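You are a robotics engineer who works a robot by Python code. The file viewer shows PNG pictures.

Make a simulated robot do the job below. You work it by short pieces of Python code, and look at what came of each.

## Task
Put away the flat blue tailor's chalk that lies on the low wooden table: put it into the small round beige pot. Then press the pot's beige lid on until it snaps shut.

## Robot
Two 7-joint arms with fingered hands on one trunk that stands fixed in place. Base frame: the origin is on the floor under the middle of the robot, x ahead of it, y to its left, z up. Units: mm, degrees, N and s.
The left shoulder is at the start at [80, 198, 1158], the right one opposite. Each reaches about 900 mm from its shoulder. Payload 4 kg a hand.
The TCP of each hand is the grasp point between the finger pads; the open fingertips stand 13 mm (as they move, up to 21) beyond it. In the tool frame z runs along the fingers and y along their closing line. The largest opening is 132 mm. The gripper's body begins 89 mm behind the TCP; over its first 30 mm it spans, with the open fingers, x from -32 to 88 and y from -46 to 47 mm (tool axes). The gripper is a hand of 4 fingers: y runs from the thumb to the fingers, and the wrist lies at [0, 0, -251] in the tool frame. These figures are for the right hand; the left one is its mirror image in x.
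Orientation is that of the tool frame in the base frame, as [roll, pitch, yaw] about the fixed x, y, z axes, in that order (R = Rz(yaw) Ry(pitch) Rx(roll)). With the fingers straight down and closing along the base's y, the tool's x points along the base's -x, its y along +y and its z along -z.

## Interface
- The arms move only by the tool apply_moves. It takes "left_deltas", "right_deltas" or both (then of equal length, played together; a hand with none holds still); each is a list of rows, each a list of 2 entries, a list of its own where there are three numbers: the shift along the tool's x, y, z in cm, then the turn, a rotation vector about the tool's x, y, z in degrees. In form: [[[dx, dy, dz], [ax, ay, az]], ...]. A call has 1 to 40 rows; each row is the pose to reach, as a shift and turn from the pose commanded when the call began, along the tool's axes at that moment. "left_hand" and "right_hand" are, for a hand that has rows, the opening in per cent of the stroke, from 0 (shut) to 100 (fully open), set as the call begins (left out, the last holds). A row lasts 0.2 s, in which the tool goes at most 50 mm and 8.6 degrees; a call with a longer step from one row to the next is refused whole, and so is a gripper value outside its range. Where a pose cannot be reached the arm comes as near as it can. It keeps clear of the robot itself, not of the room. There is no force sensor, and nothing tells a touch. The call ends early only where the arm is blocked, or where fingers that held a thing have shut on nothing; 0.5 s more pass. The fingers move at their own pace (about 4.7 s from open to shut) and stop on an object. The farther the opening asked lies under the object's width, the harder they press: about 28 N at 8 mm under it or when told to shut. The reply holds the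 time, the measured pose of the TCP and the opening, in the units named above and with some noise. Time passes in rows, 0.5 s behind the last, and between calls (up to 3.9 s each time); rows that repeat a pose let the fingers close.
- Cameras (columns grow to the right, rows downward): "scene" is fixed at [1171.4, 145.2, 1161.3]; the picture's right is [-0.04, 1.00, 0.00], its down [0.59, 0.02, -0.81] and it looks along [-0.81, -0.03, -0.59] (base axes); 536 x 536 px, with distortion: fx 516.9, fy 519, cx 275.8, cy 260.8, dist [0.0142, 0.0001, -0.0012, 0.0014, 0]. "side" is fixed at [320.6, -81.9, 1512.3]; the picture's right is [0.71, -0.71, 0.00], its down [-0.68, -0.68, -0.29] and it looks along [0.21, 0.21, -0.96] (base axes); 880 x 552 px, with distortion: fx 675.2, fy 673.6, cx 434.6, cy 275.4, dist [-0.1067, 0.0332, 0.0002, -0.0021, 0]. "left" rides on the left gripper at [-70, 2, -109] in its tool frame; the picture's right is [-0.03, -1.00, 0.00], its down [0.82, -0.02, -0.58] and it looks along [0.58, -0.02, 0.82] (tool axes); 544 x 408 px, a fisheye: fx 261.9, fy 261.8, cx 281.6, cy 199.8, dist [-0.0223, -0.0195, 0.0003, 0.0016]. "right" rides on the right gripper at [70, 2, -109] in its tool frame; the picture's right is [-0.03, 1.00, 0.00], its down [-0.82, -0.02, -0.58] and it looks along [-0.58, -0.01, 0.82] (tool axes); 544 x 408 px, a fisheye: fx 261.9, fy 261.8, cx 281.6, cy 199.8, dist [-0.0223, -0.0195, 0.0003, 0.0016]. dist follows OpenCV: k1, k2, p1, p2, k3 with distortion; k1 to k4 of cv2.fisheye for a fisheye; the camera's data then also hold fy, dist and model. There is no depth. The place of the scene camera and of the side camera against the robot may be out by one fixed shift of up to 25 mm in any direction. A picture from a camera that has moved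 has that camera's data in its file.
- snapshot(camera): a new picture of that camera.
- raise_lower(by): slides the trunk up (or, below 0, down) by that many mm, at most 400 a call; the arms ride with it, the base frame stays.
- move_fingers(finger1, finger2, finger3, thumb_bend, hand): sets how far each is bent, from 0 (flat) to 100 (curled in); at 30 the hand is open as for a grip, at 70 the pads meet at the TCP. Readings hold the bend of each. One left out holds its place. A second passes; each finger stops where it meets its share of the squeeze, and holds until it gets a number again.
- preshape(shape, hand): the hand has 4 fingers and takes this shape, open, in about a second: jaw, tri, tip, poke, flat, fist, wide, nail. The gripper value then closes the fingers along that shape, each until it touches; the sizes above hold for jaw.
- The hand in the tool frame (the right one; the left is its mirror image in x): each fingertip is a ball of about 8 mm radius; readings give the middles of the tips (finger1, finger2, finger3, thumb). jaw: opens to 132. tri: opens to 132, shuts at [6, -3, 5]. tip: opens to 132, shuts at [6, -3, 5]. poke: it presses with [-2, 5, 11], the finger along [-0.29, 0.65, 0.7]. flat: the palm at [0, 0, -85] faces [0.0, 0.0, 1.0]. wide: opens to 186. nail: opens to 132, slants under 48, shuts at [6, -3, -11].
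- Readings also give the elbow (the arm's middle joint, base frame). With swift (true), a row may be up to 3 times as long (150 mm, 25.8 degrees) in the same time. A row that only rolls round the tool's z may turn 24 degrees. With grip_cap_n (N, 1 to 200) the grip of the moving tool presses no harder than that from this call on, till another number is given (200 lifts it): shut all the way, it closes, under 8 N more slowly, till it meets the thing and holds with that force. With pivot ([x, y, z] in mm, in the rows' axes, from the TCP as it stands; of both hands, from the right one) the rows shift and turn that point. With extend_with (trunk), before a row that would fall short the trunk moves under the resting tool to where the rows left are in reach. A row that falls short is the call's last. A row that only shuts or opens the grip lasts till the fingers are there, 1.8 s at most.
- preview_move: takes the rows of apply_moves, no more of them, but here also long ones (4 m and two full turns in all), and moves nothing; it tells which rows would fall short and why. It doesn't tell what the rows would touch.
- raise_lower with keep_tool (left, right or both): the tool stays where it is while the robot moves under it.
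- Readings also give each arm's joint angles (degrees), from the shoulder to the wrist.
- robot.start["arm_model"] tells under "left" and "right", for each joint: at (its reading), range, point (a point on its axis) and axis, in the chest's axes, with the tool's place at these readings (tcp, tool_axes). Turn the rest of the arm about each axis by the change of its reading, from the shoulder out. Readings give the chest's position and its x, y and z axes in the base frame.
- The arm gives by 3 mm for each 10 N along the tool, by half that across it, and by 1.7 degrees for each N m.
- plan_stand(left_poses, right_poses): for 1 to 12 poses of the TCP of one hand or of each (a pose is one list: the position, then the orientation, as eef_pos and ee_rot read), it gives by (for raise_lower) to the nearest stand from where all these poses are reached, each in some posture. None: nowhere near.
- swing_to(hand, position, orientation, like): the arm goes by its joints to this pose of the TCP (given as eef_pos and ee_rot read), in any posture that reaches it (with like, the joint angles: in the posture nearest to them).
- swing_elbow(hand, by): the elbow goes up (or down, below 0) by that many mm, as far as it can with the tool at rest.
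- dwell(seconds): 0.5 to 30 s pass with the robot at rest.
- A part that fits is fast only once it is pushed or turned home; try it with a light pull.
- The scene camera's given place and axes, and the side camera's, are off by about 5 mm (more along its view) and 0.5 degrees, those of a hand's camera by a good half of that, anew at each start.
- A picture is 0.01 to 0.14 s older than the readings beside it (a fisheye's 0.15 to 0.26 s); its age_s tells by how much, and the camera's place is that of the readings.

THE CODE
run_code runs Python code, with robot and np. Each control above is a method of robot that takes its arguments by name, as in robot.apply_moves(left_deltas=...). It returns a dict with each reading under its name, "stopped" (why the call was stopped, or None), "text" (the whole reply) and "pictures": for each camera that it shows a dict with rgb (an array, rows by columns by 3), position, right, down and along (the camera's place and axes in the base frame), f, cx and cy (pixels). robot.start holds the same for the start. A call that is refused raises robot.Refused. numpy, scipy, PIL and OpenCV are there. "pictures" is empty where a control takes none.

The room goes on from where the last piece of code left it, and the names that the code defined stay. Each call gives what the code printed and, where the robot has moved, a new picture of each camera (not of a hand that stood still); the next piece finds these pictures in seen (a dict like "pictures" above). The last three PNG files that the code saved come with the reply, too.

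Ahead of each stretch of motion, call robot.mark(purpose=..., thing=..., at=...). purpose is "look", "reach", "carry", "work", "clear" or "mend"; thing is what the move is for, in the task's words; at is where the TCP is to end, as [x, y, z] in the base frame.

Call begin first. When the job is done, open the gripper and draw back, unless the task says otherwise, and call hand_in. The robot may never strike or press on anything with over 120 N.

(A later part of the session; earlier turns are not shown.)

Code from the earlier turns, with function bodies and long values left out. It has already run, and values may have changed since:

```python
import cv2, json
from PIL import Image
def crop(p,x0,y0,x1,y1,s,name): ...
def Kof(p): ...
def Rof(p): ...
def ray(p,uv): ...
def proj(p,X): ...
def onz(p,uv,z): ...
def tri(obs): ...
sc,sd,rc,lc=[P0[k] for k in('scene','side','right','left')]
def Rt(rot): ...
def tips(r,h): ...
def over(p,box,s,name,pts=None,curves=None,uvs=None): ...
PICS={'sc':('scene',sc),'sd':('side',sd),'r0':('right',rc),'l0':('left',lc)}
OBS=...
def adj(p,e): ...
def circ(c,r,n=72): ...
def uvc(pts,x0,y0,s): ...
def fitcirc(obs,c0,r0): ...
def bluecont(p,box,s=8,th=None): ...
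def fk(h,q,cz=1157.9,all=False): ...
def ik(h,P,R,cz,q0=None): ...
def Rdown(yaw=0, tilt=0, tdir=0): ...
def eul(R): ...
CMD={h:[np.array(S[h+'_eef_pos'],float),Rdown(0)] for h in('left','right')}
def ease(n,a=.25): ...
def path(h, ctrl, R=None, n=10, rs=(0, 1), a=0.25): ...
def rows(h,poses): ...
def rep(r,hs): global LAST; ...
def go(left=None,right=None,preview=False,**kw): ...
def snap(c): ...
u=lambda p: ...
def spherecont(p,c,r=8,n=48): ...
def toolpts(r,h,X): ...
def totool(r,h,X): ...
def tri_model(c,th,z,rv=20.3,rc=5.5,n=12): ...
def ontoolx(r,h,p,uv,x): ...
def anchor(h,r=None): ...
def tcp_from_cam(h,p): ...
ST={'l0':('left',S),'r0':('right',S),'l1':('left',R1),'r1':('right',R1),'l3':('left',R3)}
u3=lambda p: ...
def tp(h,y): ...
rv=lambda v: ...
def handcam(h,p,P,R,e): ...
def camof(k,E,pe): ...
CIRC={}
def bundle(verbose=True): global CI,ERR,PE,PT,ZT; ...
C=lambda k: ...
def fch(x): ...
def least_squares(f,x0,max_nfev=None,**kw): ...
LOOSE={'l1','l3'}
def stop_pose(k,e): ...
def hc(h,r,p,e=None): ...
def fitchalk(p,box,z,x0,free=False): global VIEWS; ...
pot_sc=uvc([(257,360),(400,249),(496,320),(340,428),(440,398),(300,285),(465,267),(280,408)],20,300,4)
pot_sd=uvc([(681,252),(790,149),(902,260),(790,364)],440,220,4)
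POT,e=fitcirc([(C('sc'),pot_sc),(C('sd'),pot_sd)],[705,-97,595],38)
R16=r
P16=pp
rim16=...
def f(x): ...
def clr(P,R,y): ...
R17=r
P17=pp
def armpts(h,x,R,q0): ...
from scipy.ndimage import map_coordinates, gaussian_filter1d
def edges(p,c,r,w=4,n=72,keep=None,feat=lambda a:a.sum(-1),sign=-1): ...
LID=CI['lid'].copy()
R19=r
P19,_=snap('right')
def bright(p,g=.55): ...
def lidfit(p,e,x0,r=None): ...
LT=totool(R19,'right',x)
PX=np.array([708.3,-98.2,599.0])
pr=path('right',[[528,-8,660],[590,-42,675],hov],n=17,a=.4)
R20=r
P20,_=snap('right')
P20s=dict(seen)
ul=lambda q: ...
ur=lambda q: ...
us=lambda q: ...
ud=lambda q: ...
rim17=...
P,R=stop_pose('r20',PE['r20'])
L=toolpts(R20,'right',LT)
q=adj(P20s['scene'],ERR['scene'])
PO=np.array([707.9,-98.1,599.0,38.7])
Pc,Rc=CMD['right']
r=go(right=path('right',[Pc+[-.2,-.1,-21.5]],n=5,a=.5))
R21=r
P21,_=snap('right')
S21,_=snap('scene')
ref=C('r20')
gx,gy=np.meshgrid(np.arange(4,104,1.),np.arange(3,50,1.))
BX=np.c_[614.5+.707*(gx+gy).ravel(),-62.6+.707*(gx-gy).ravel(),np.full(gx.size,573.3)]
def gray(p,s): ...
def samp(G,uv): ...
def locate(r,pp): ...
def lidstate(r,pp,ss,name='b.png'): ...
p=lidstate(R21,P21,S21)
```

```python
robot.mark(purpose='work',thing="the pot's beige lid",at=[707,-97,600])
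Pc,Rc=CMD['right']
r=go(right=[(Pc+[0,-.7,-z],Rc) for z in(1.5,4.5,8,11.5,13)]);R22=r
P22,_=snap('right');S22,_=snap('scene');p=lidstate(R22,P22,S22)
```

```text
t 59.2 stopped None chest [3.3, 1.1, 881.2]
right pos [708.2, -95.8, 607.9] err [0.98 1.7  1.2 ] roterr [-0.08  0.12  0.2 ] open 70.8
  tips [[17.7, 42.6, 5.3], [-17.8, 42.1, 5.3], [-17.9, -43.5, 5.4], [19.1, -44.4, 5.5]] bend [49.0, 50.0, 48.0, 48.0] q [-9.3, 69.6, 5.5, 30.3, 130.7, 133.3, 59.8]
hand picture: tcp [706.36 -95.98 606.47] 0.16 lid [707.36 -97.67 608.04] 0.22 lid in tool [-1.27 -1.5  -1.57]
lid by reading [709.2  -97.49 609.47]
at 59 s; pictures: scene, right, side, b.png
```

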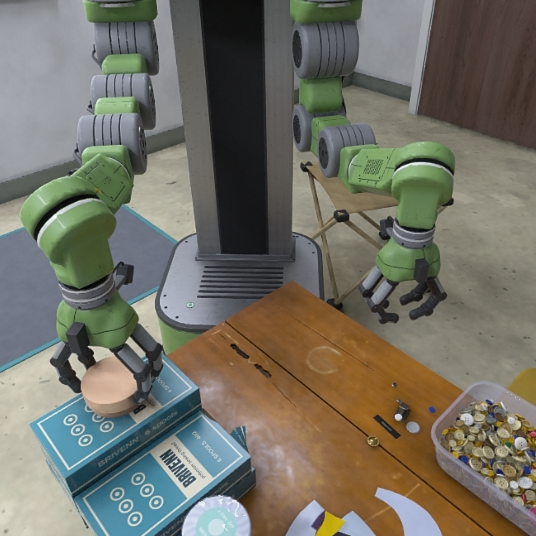

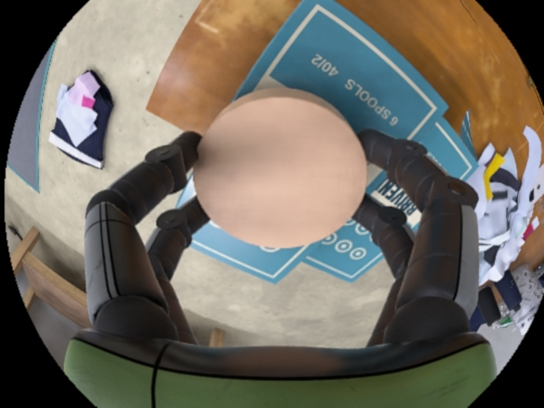

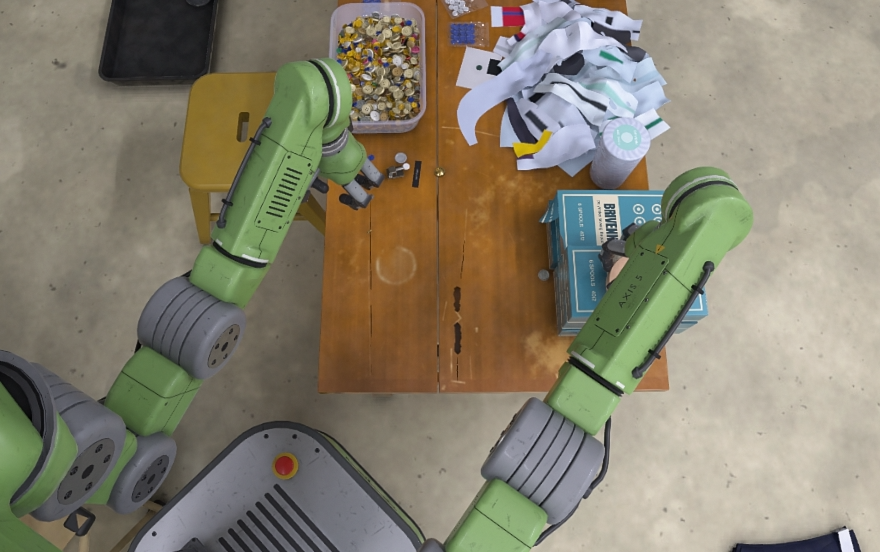

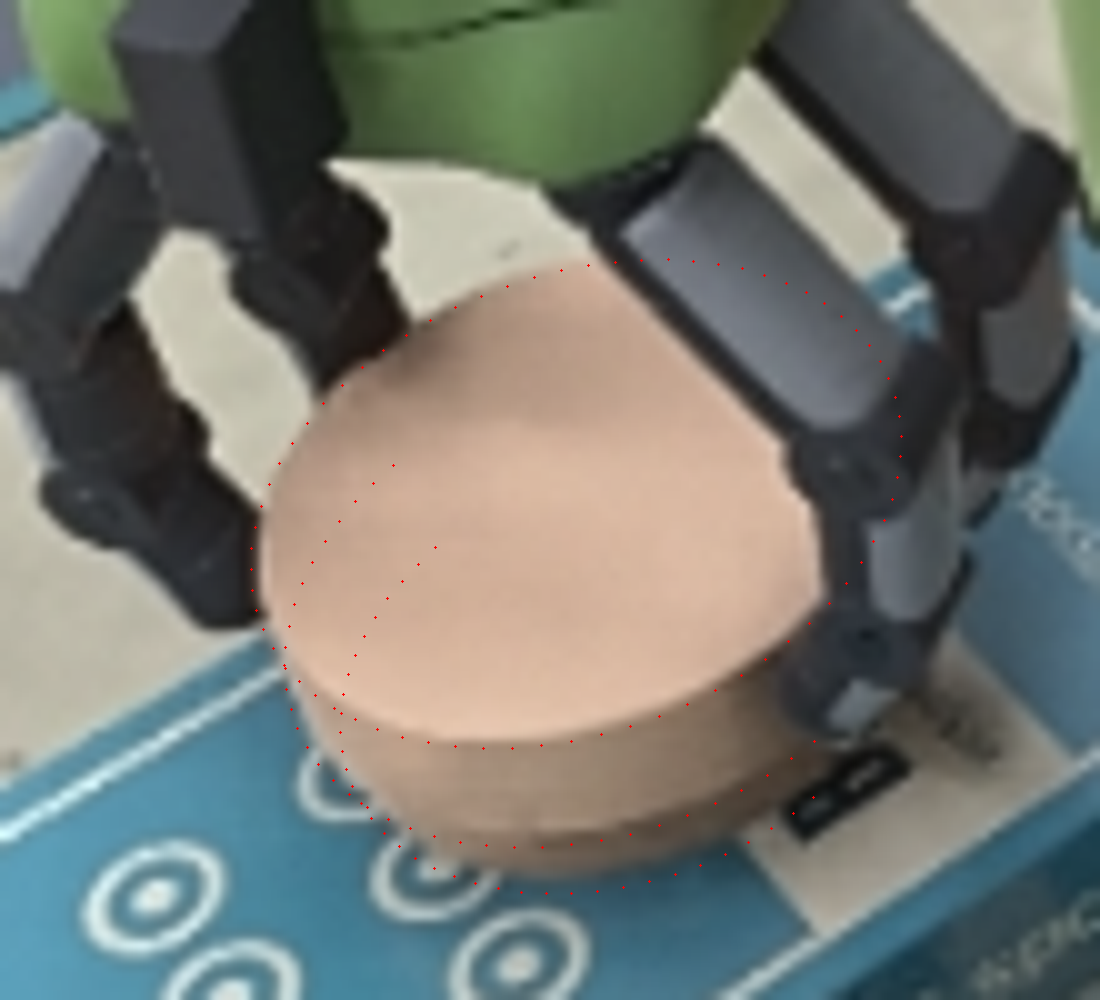

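```python
Pc,Rc=CMD['right']
r=go(right=[(Pc+[0,0,-z],Rc) for z in(2,5,8,11,14,16)],grip_cap_n=28);R23=r
P23,_=snap('right');S23,_=snap('scene');p=lidstate(R23,P23,S23)
print(fk('right',r['right_joint angles'],r['chest position'][2])[0],CMD['right'][0])
```

```text
t 60.9 stopped None chest [1.5, 0.2, 881.5]
right pos [708.1, -96.6, 598.7] err [0.88 0.9  8.  ] roterr [-0.05 -0.3   0.2 ] open 68.0
  tips [[17.7, 40.8, 4.8], [-17.7, 40.6, 4.4], [-18.2, -43.9, 5.3], [18.5, -41.9, 5.5]] bend [50.0, 50.0, 49.0, 49.0] q [-9.2, 69.9, 3.7, 30.6, 132.4, 130.7, 61.6]
hand picture: tcp [708.21 -96.91 599.49] 0.19 lid [709.02 -98.5  602.09] 0.2 lid in tool [-1.06 -1.44 -2.6 ]
lid by reading [708.89 -98.2  601.31]
[707.46 -96.77 599.64] [707.22 -97.5  590.7 ]
at 61 s; pictures: scene, right, side, b.png
```

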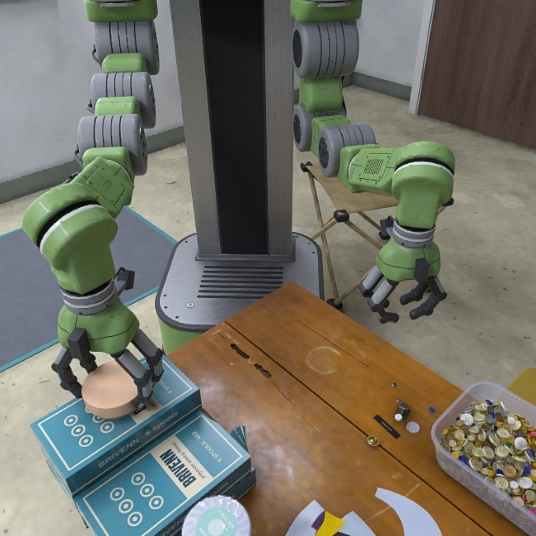

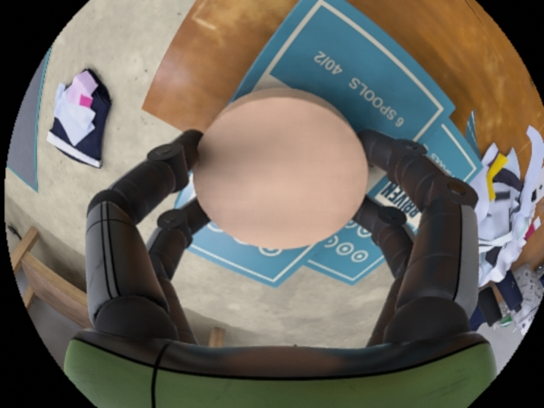

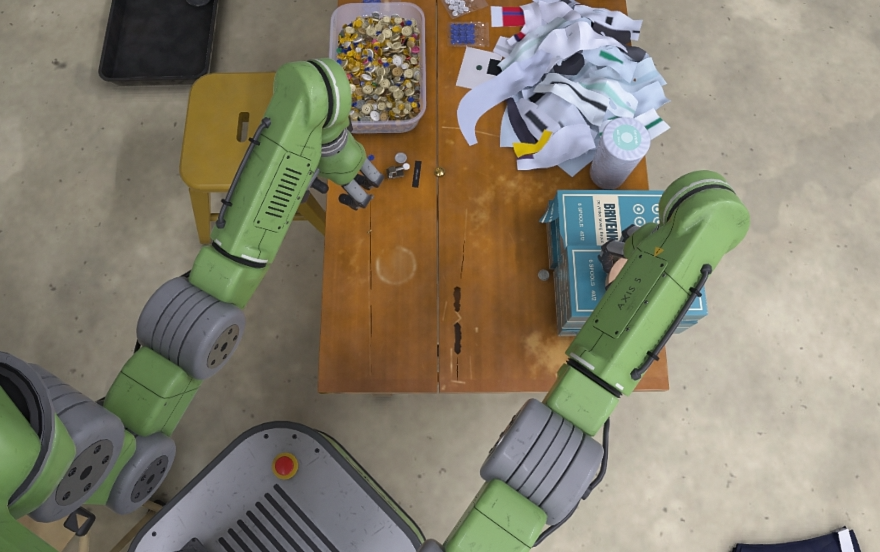

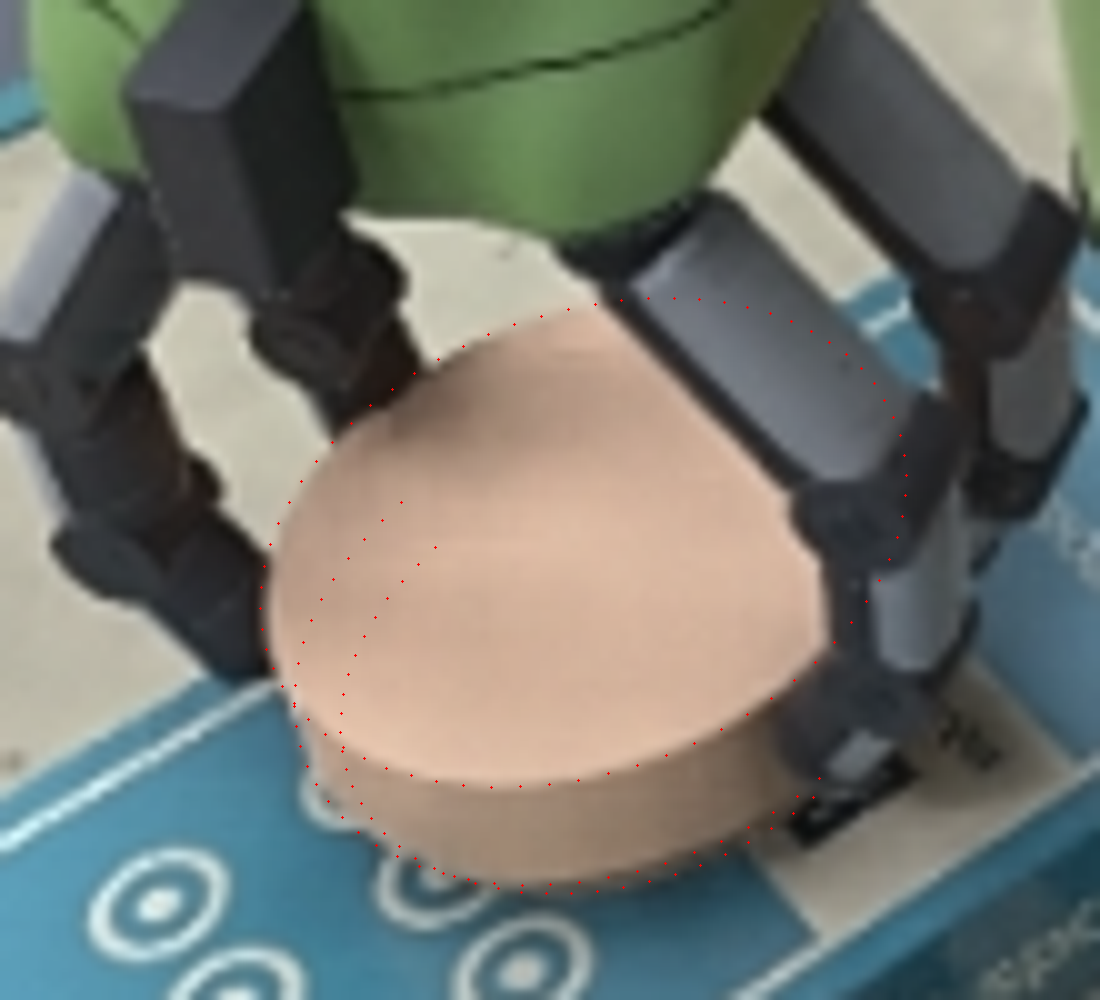

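```python
Pc,Rc=CMD['right']
r=go(right=[(Pc+[0,0,z],Rc) for z in(4,8,11,14.5,17)],grip_cap_n=8);R24=r
P24,_=snap('right');S24,_=snap('scene');p=lidstate(R24,P24,S24)
W=Image.new('RGB',(1620,540))
for i,q in enumerate((S22,S23,S24)): W.paste(over(q,(70,345,160,435),6,None),(540*i,0))
W.save('a.png')
```

```text
t 62.4 stopped None chest [2.6, 0.5, 880.9]
right pos [706.4, -96.6, 607.0] err [-0.82  0.9  -0.7 ] roterr [-0.08  0.12  0.3 ] open 71.3
  tips [[18.2, 41.8, 5.1], [-17.9, 42.4, 5.0], [-17.6, -44.9, 4.3], [17.0, -43.5, 6.0]] bend [49.0, 50.0, 48.0, 48.0] q [-9.2, 69.5, 5.6, 30.4, 130.5, 133.6, 59.6]
hand picture: tcp [706.38 -96.8  607.54] 0.15 lid [707.36 -98.39 609.23] 0.29 lid in tool [-1.22 -1.4  -1.7 ]
lid by reading [707.37 -98.19 608.7 ]
at 62 s; pictures: scene, right, side, b.png, a.png
```

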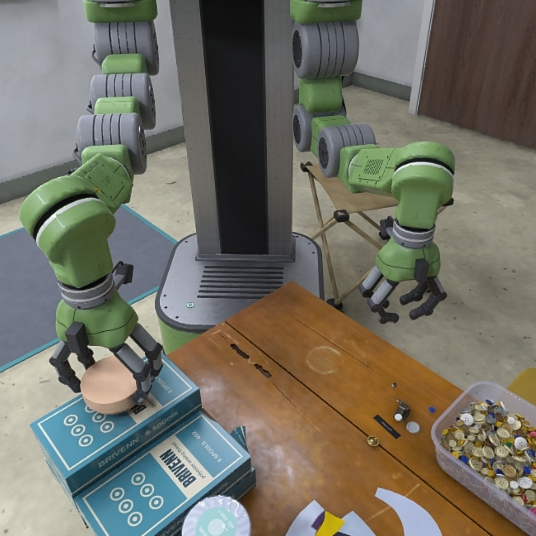

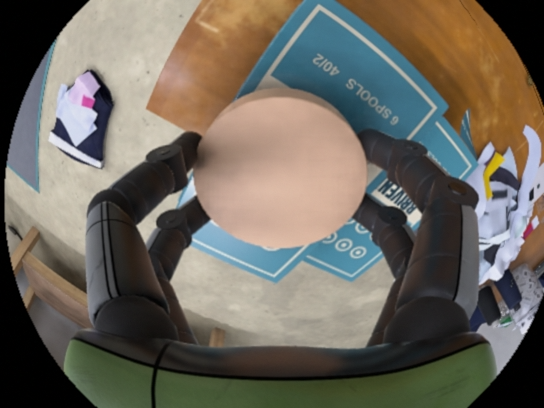

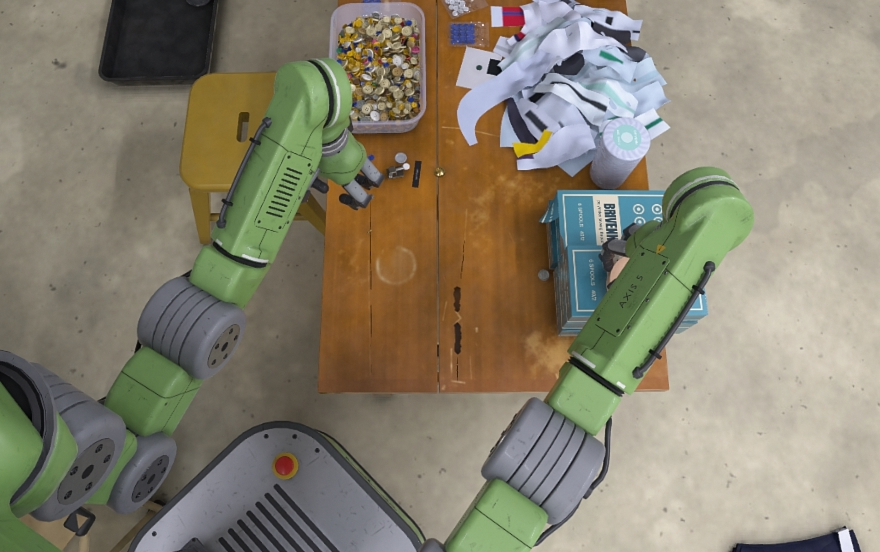

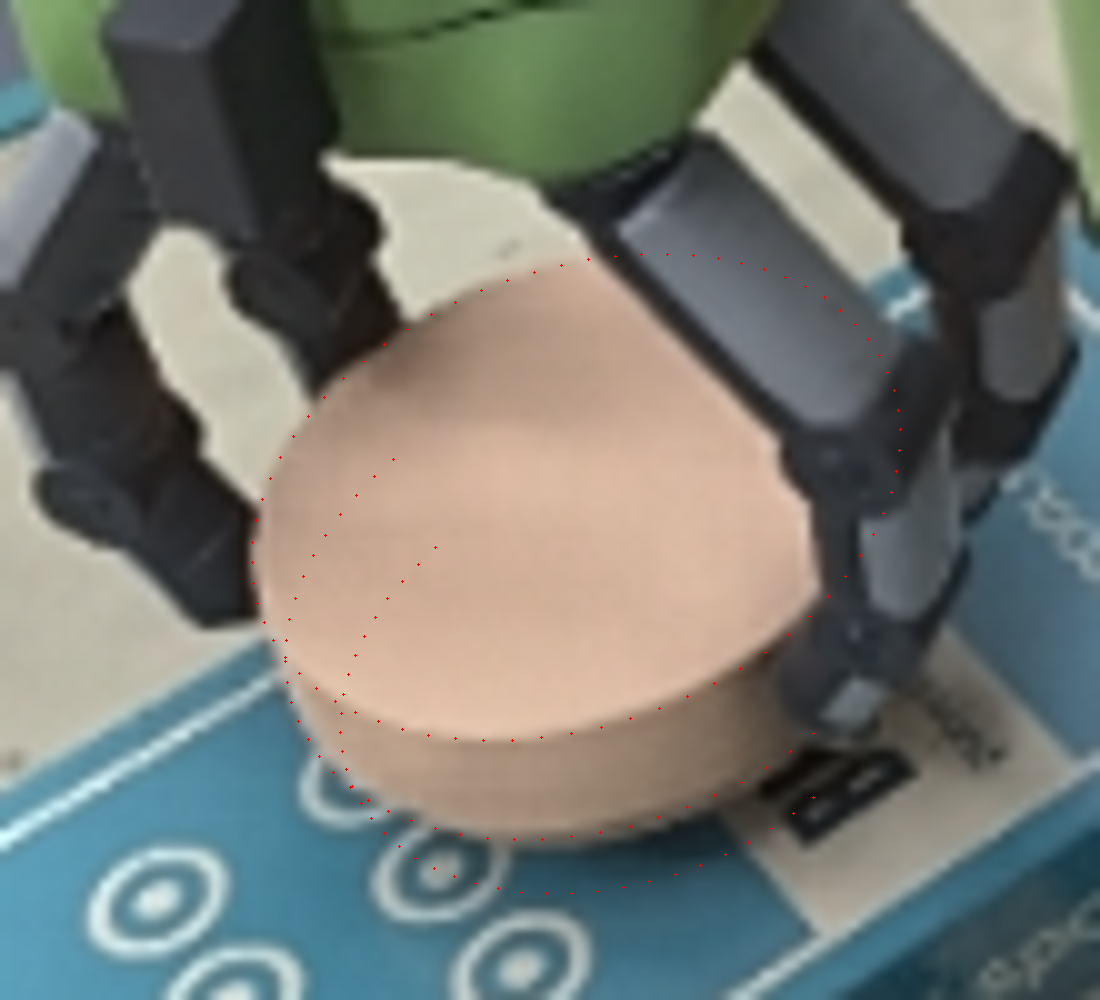

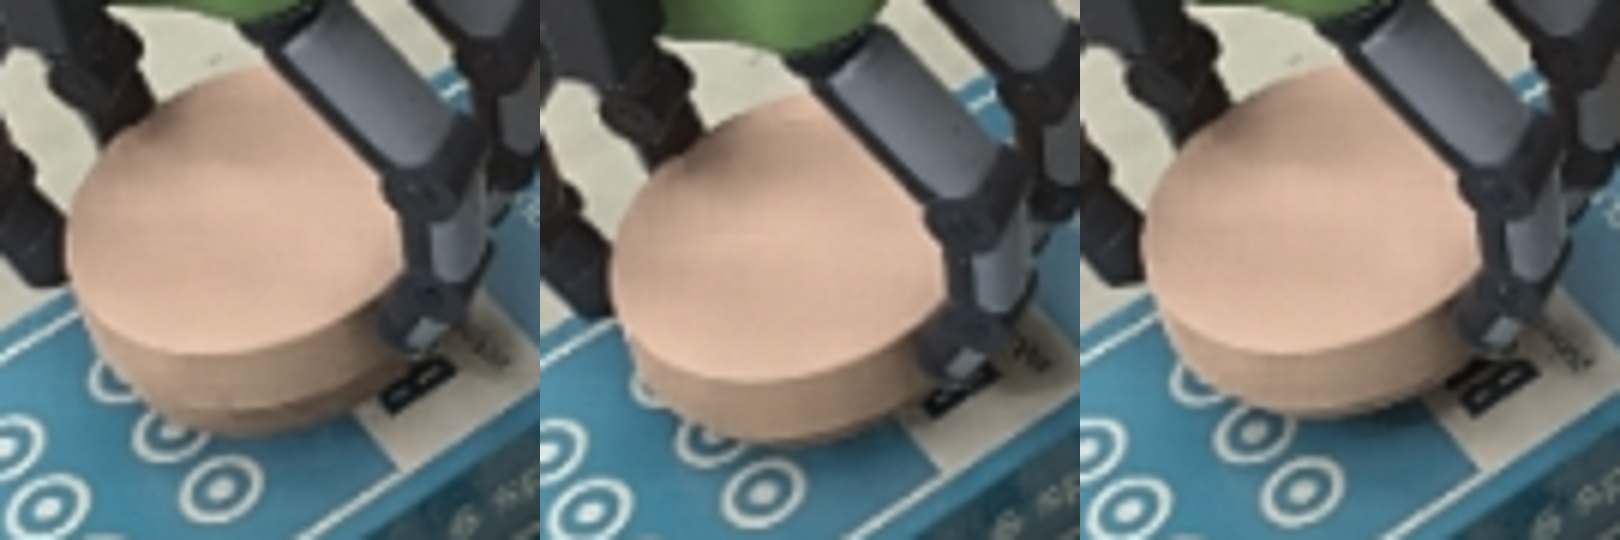

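```python
Pc,Rc=CMD['right']
r=go(right=[(Pc+[0,0,-z],Rc) for z in(3,6.5,10,14,17.5,20)],grip_cap_n=28);R25=r
P25,_=snap('right');S25,_=snap('scene');p=lidstate(R25,P25,S25)
print(fk('right',r['right_joint angles'],r['chest position'][2])[0],CMD['right'][0])
```

```text
t 63.9 stopped None chest [1.0, 1.4, 881.7]
right pos [707.7, -95.5, 599.0] err [ 0.48  2.   11.3 ] roterr [-0.18 -0.48  0.2 ] open 68.0
  tips [[16.6, 40.7, 4.9], [-17.5, 40.7, 5.2], [-17.7, -43.4, 4.4], [19.0, -43.0, 5.3]] bend [50.0, 50.0, 49.0, 49.0] q [-9.2, 69.6, 3.8, 30.9, 132.4, 130.8, 61.5]
hand picture: tcp [706.72 -97.04 598.71] 0.19 lid [707.7  -98.3  601.27] 0.18 lid in tool [-1.16 -1.08 -2.57]
lid by reading [708.64 -96.76 601.58]
[707.18 -96.54 598.95] [707.22 -97.5  587.7 ]
at 64 s; pictures: scene, right, side, b.png
```

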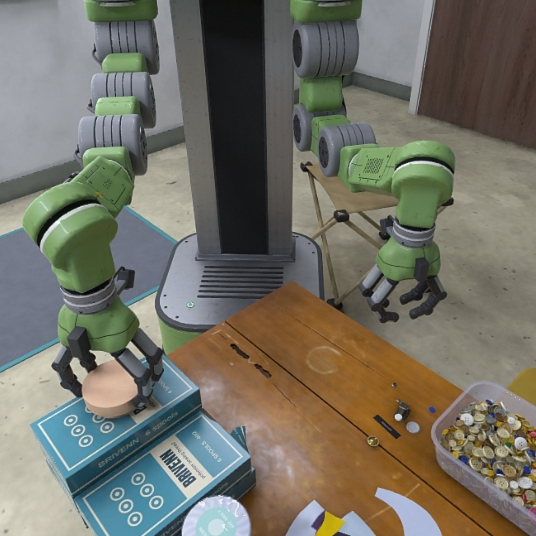

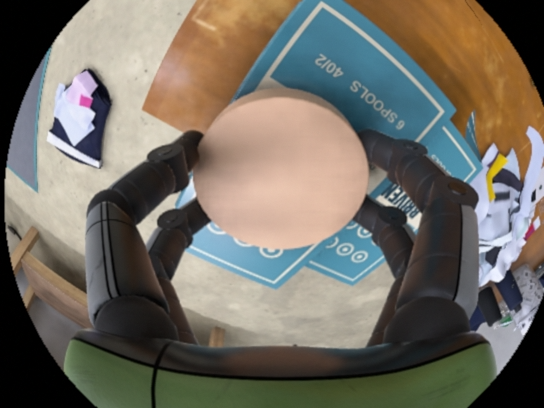

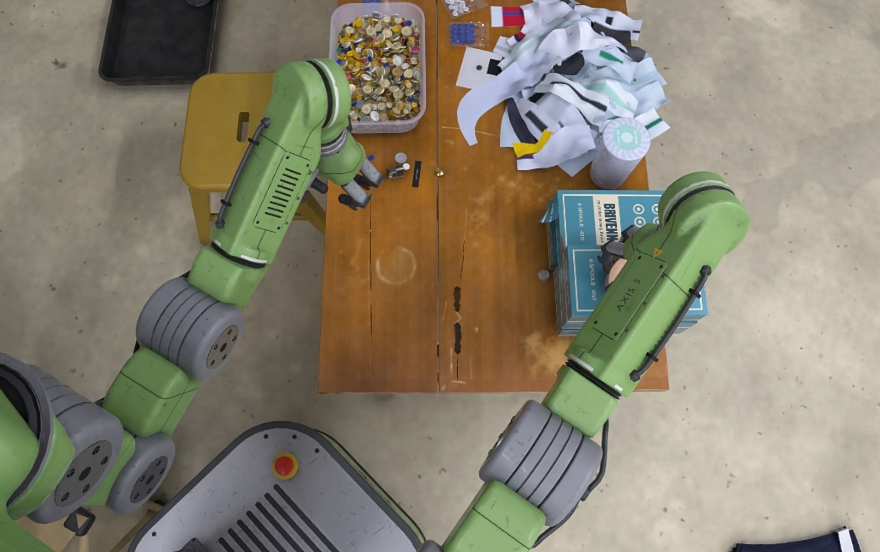

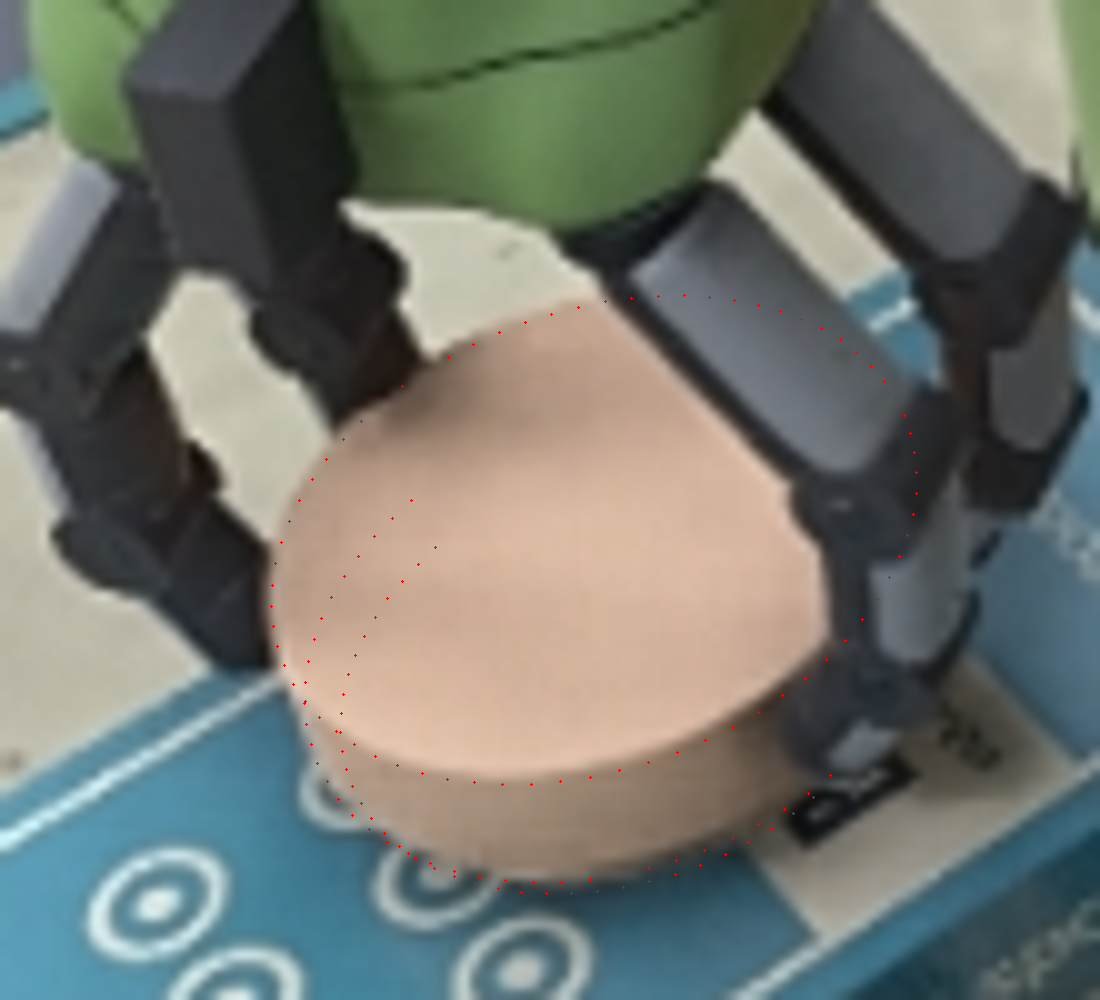

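```python
robot.mark(purpose='clear',thing="the pot's beige lid",at=[590,-230,660])
Pc,Rc=CMD['right']
r=go(right=[(Pc+[0,0,z],Rc) for z in(6,11)])
Pc,Rc=CMD['right']
r=go(right=[(Pc,Rc)],right_hand=100)
if r['right_opening']>95:
    r=go(right=path('right',[[707,-97,665],[670,-135,675],[590,-230,660]],n=11,a=.4))
    S26,_=snap('scene');D26,_=snap('side')
    q=adj(S26,ERR['scene']);d=adj(D26,ERR['side']);L=np.array([707.9,-98.1,601.8])
    print(fitcirc([(q,edges(q,L,LID[3],2,36,keep=lambda uv,a:a<170 or a>270,feat=lambda a:a[...,0])),(d,edges(d,L,LID[3],2,36,feat=lambda a:a[...,0]))],L,42.6))
    W=Image.new('RGB',(1600,800));W.paste(over(q,(65,340,165,440),8,None),(0,0));W.paste(over(d,(588,235,688,335),8,None),(800,0));W.save('a.png')
    W=Image.new('RGB',(1640,800));W.paste(over(sd,(310,0,720,400),2,None),(0,0));W.paste(over(D26,(310,0,720,400),2,None),(820,0));W.save('b.png')
```

```text
t 64.6 stopped None chest [2.0, 0.6, 881.5]
right pos [708.1, -94.9, 599.8] err [0.88 2.6  1.1 ] roterr [-0.1   0.02  0.1 ] open 68.0
  tips [[16.6, 40.7, 4.9], [-17.5, 40.7, 5.2], [-17.7, -43.4, 4.4], [19.0, -43.0, 5.3]] bend [50.0, 50.0, 49.0, 49.0] q [-9.3, 69.6, 4.4, 30.7, 131.6, 132.0, 60.8]
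t 66.4 stopped None chest [2.1, 0.6, 881.8]
right pos [709.4, -96.9, 599.2] err [2.18 0.6  0.5 ] roterr [-0.18  0.13  0.1 ] open 132.0
  tips [[18.6, 74.3, 4.9], [-18.5, 74.3, 4.8], [-18.0, -73.8, 5.0], [18.3, -74.3, 5.3]] bend [30.0, 29.0, 30.0, 30.0] q [-9.2, 69.8, 4.1, 30.5, 131.8, 131.6, 61.0]
t 69.2 stopped None chest [2.1, 0.9, 885.2]
right pos [589.5, -229.1, 660.9] err [-0.5  0.9  0.9] roterr [-0.08  0.12  0.1 ] open 132.0
  tips [[18.6, 74.3, 4.9], [-18.5, 74.3, 4.8], [-18.0, -73.8, 5.0], [17.0, -73.7, 5.1]] bend [30.0, 29.0, 30.0, 30.0] q [3.5, 23.4, 80.6, 13.0, 109.5, 159.8, 25.9]
(array([707.84, -97.33, 602.57,  42.45]), np.float64(0.6357295507585718))
at 69 s; pictures: scene, right, side, a.png, b.png
```

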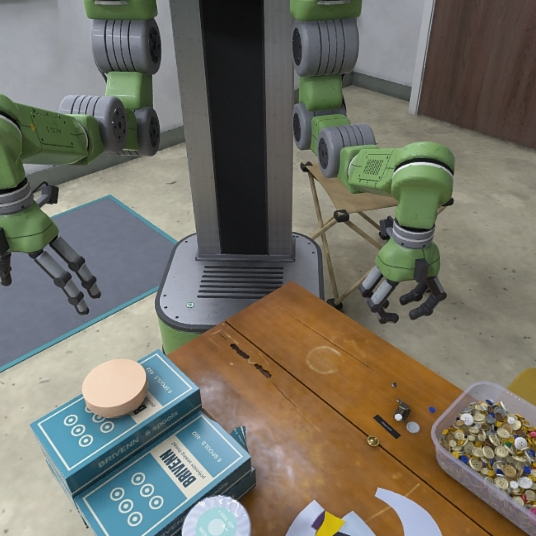

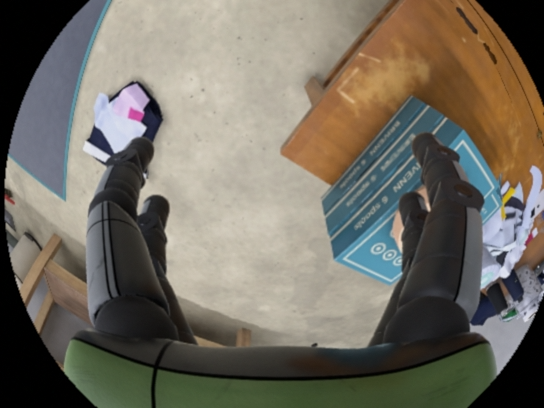

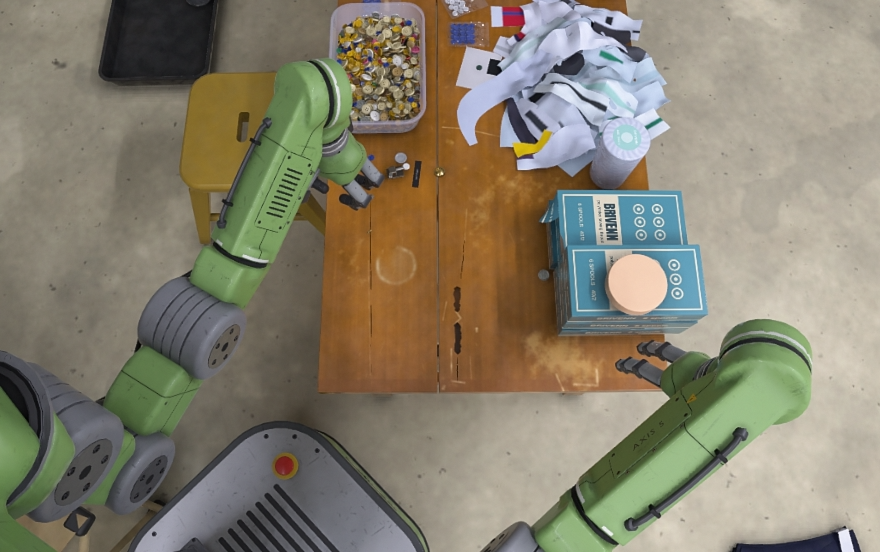

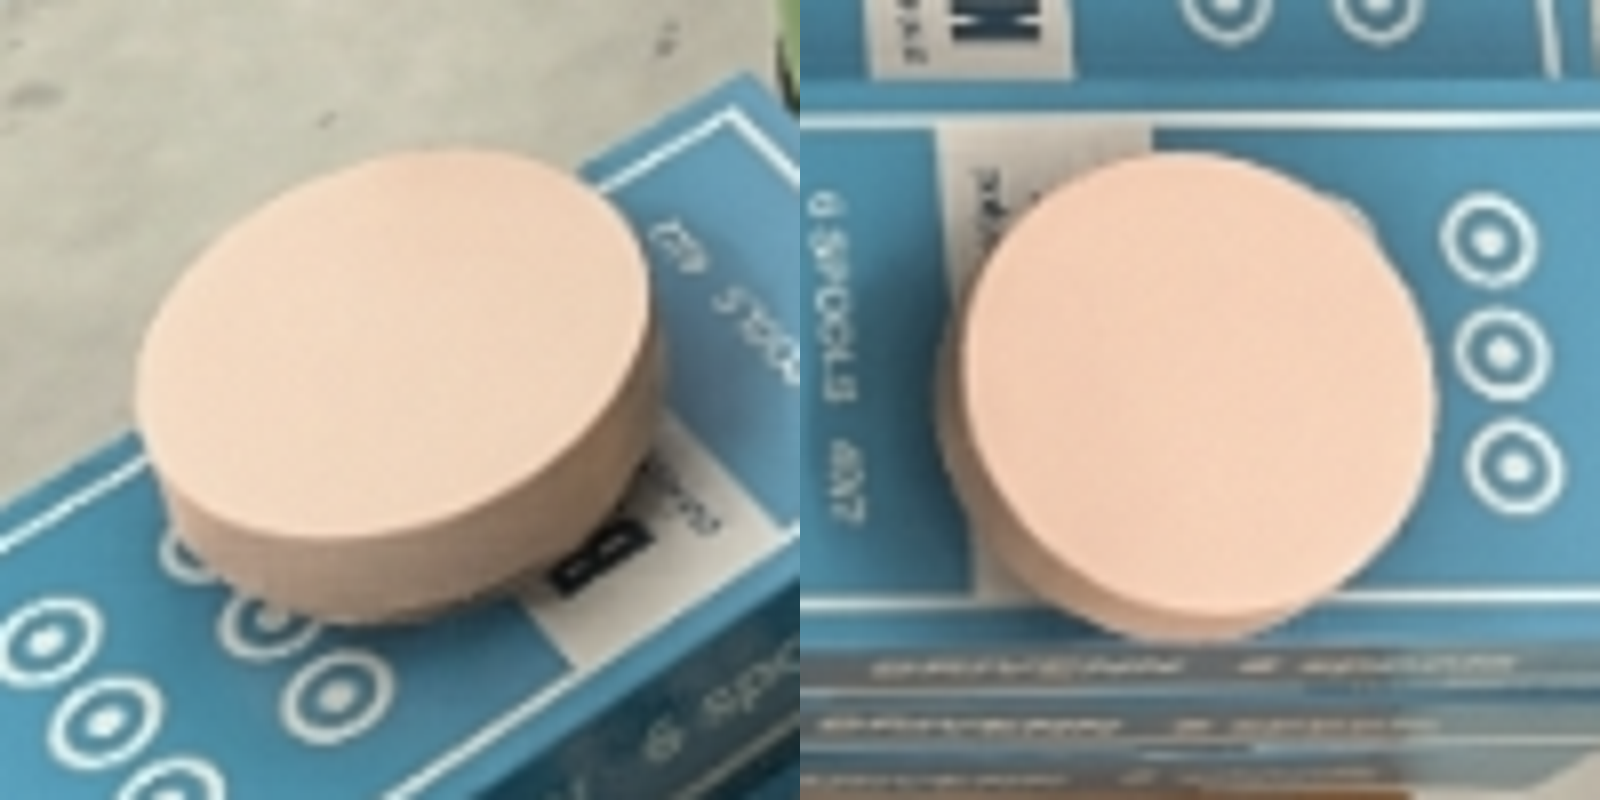

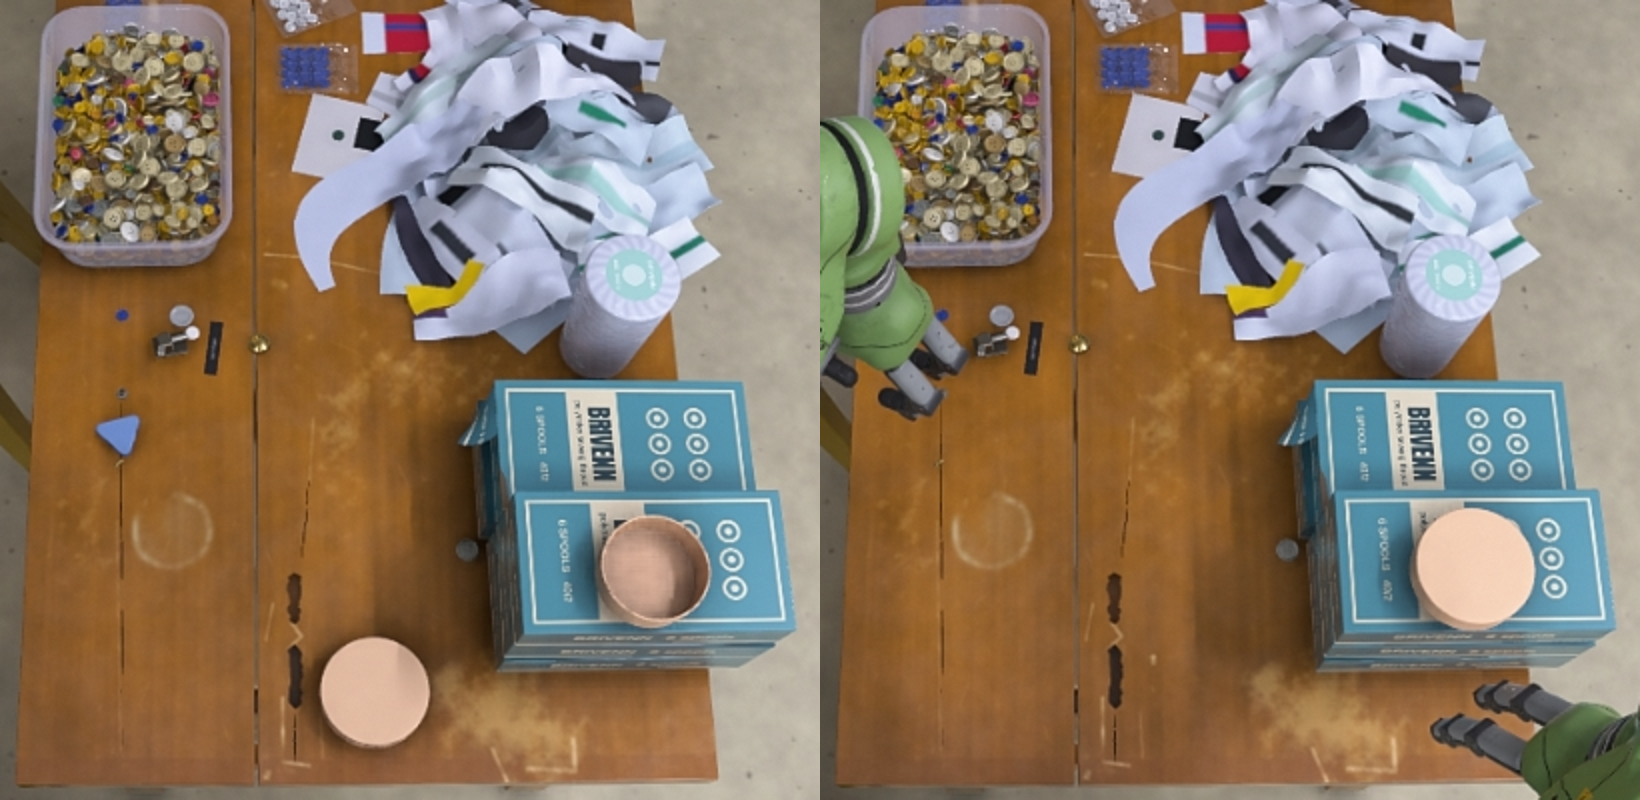

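Request:
hand_in()

```text
Handed in.
```

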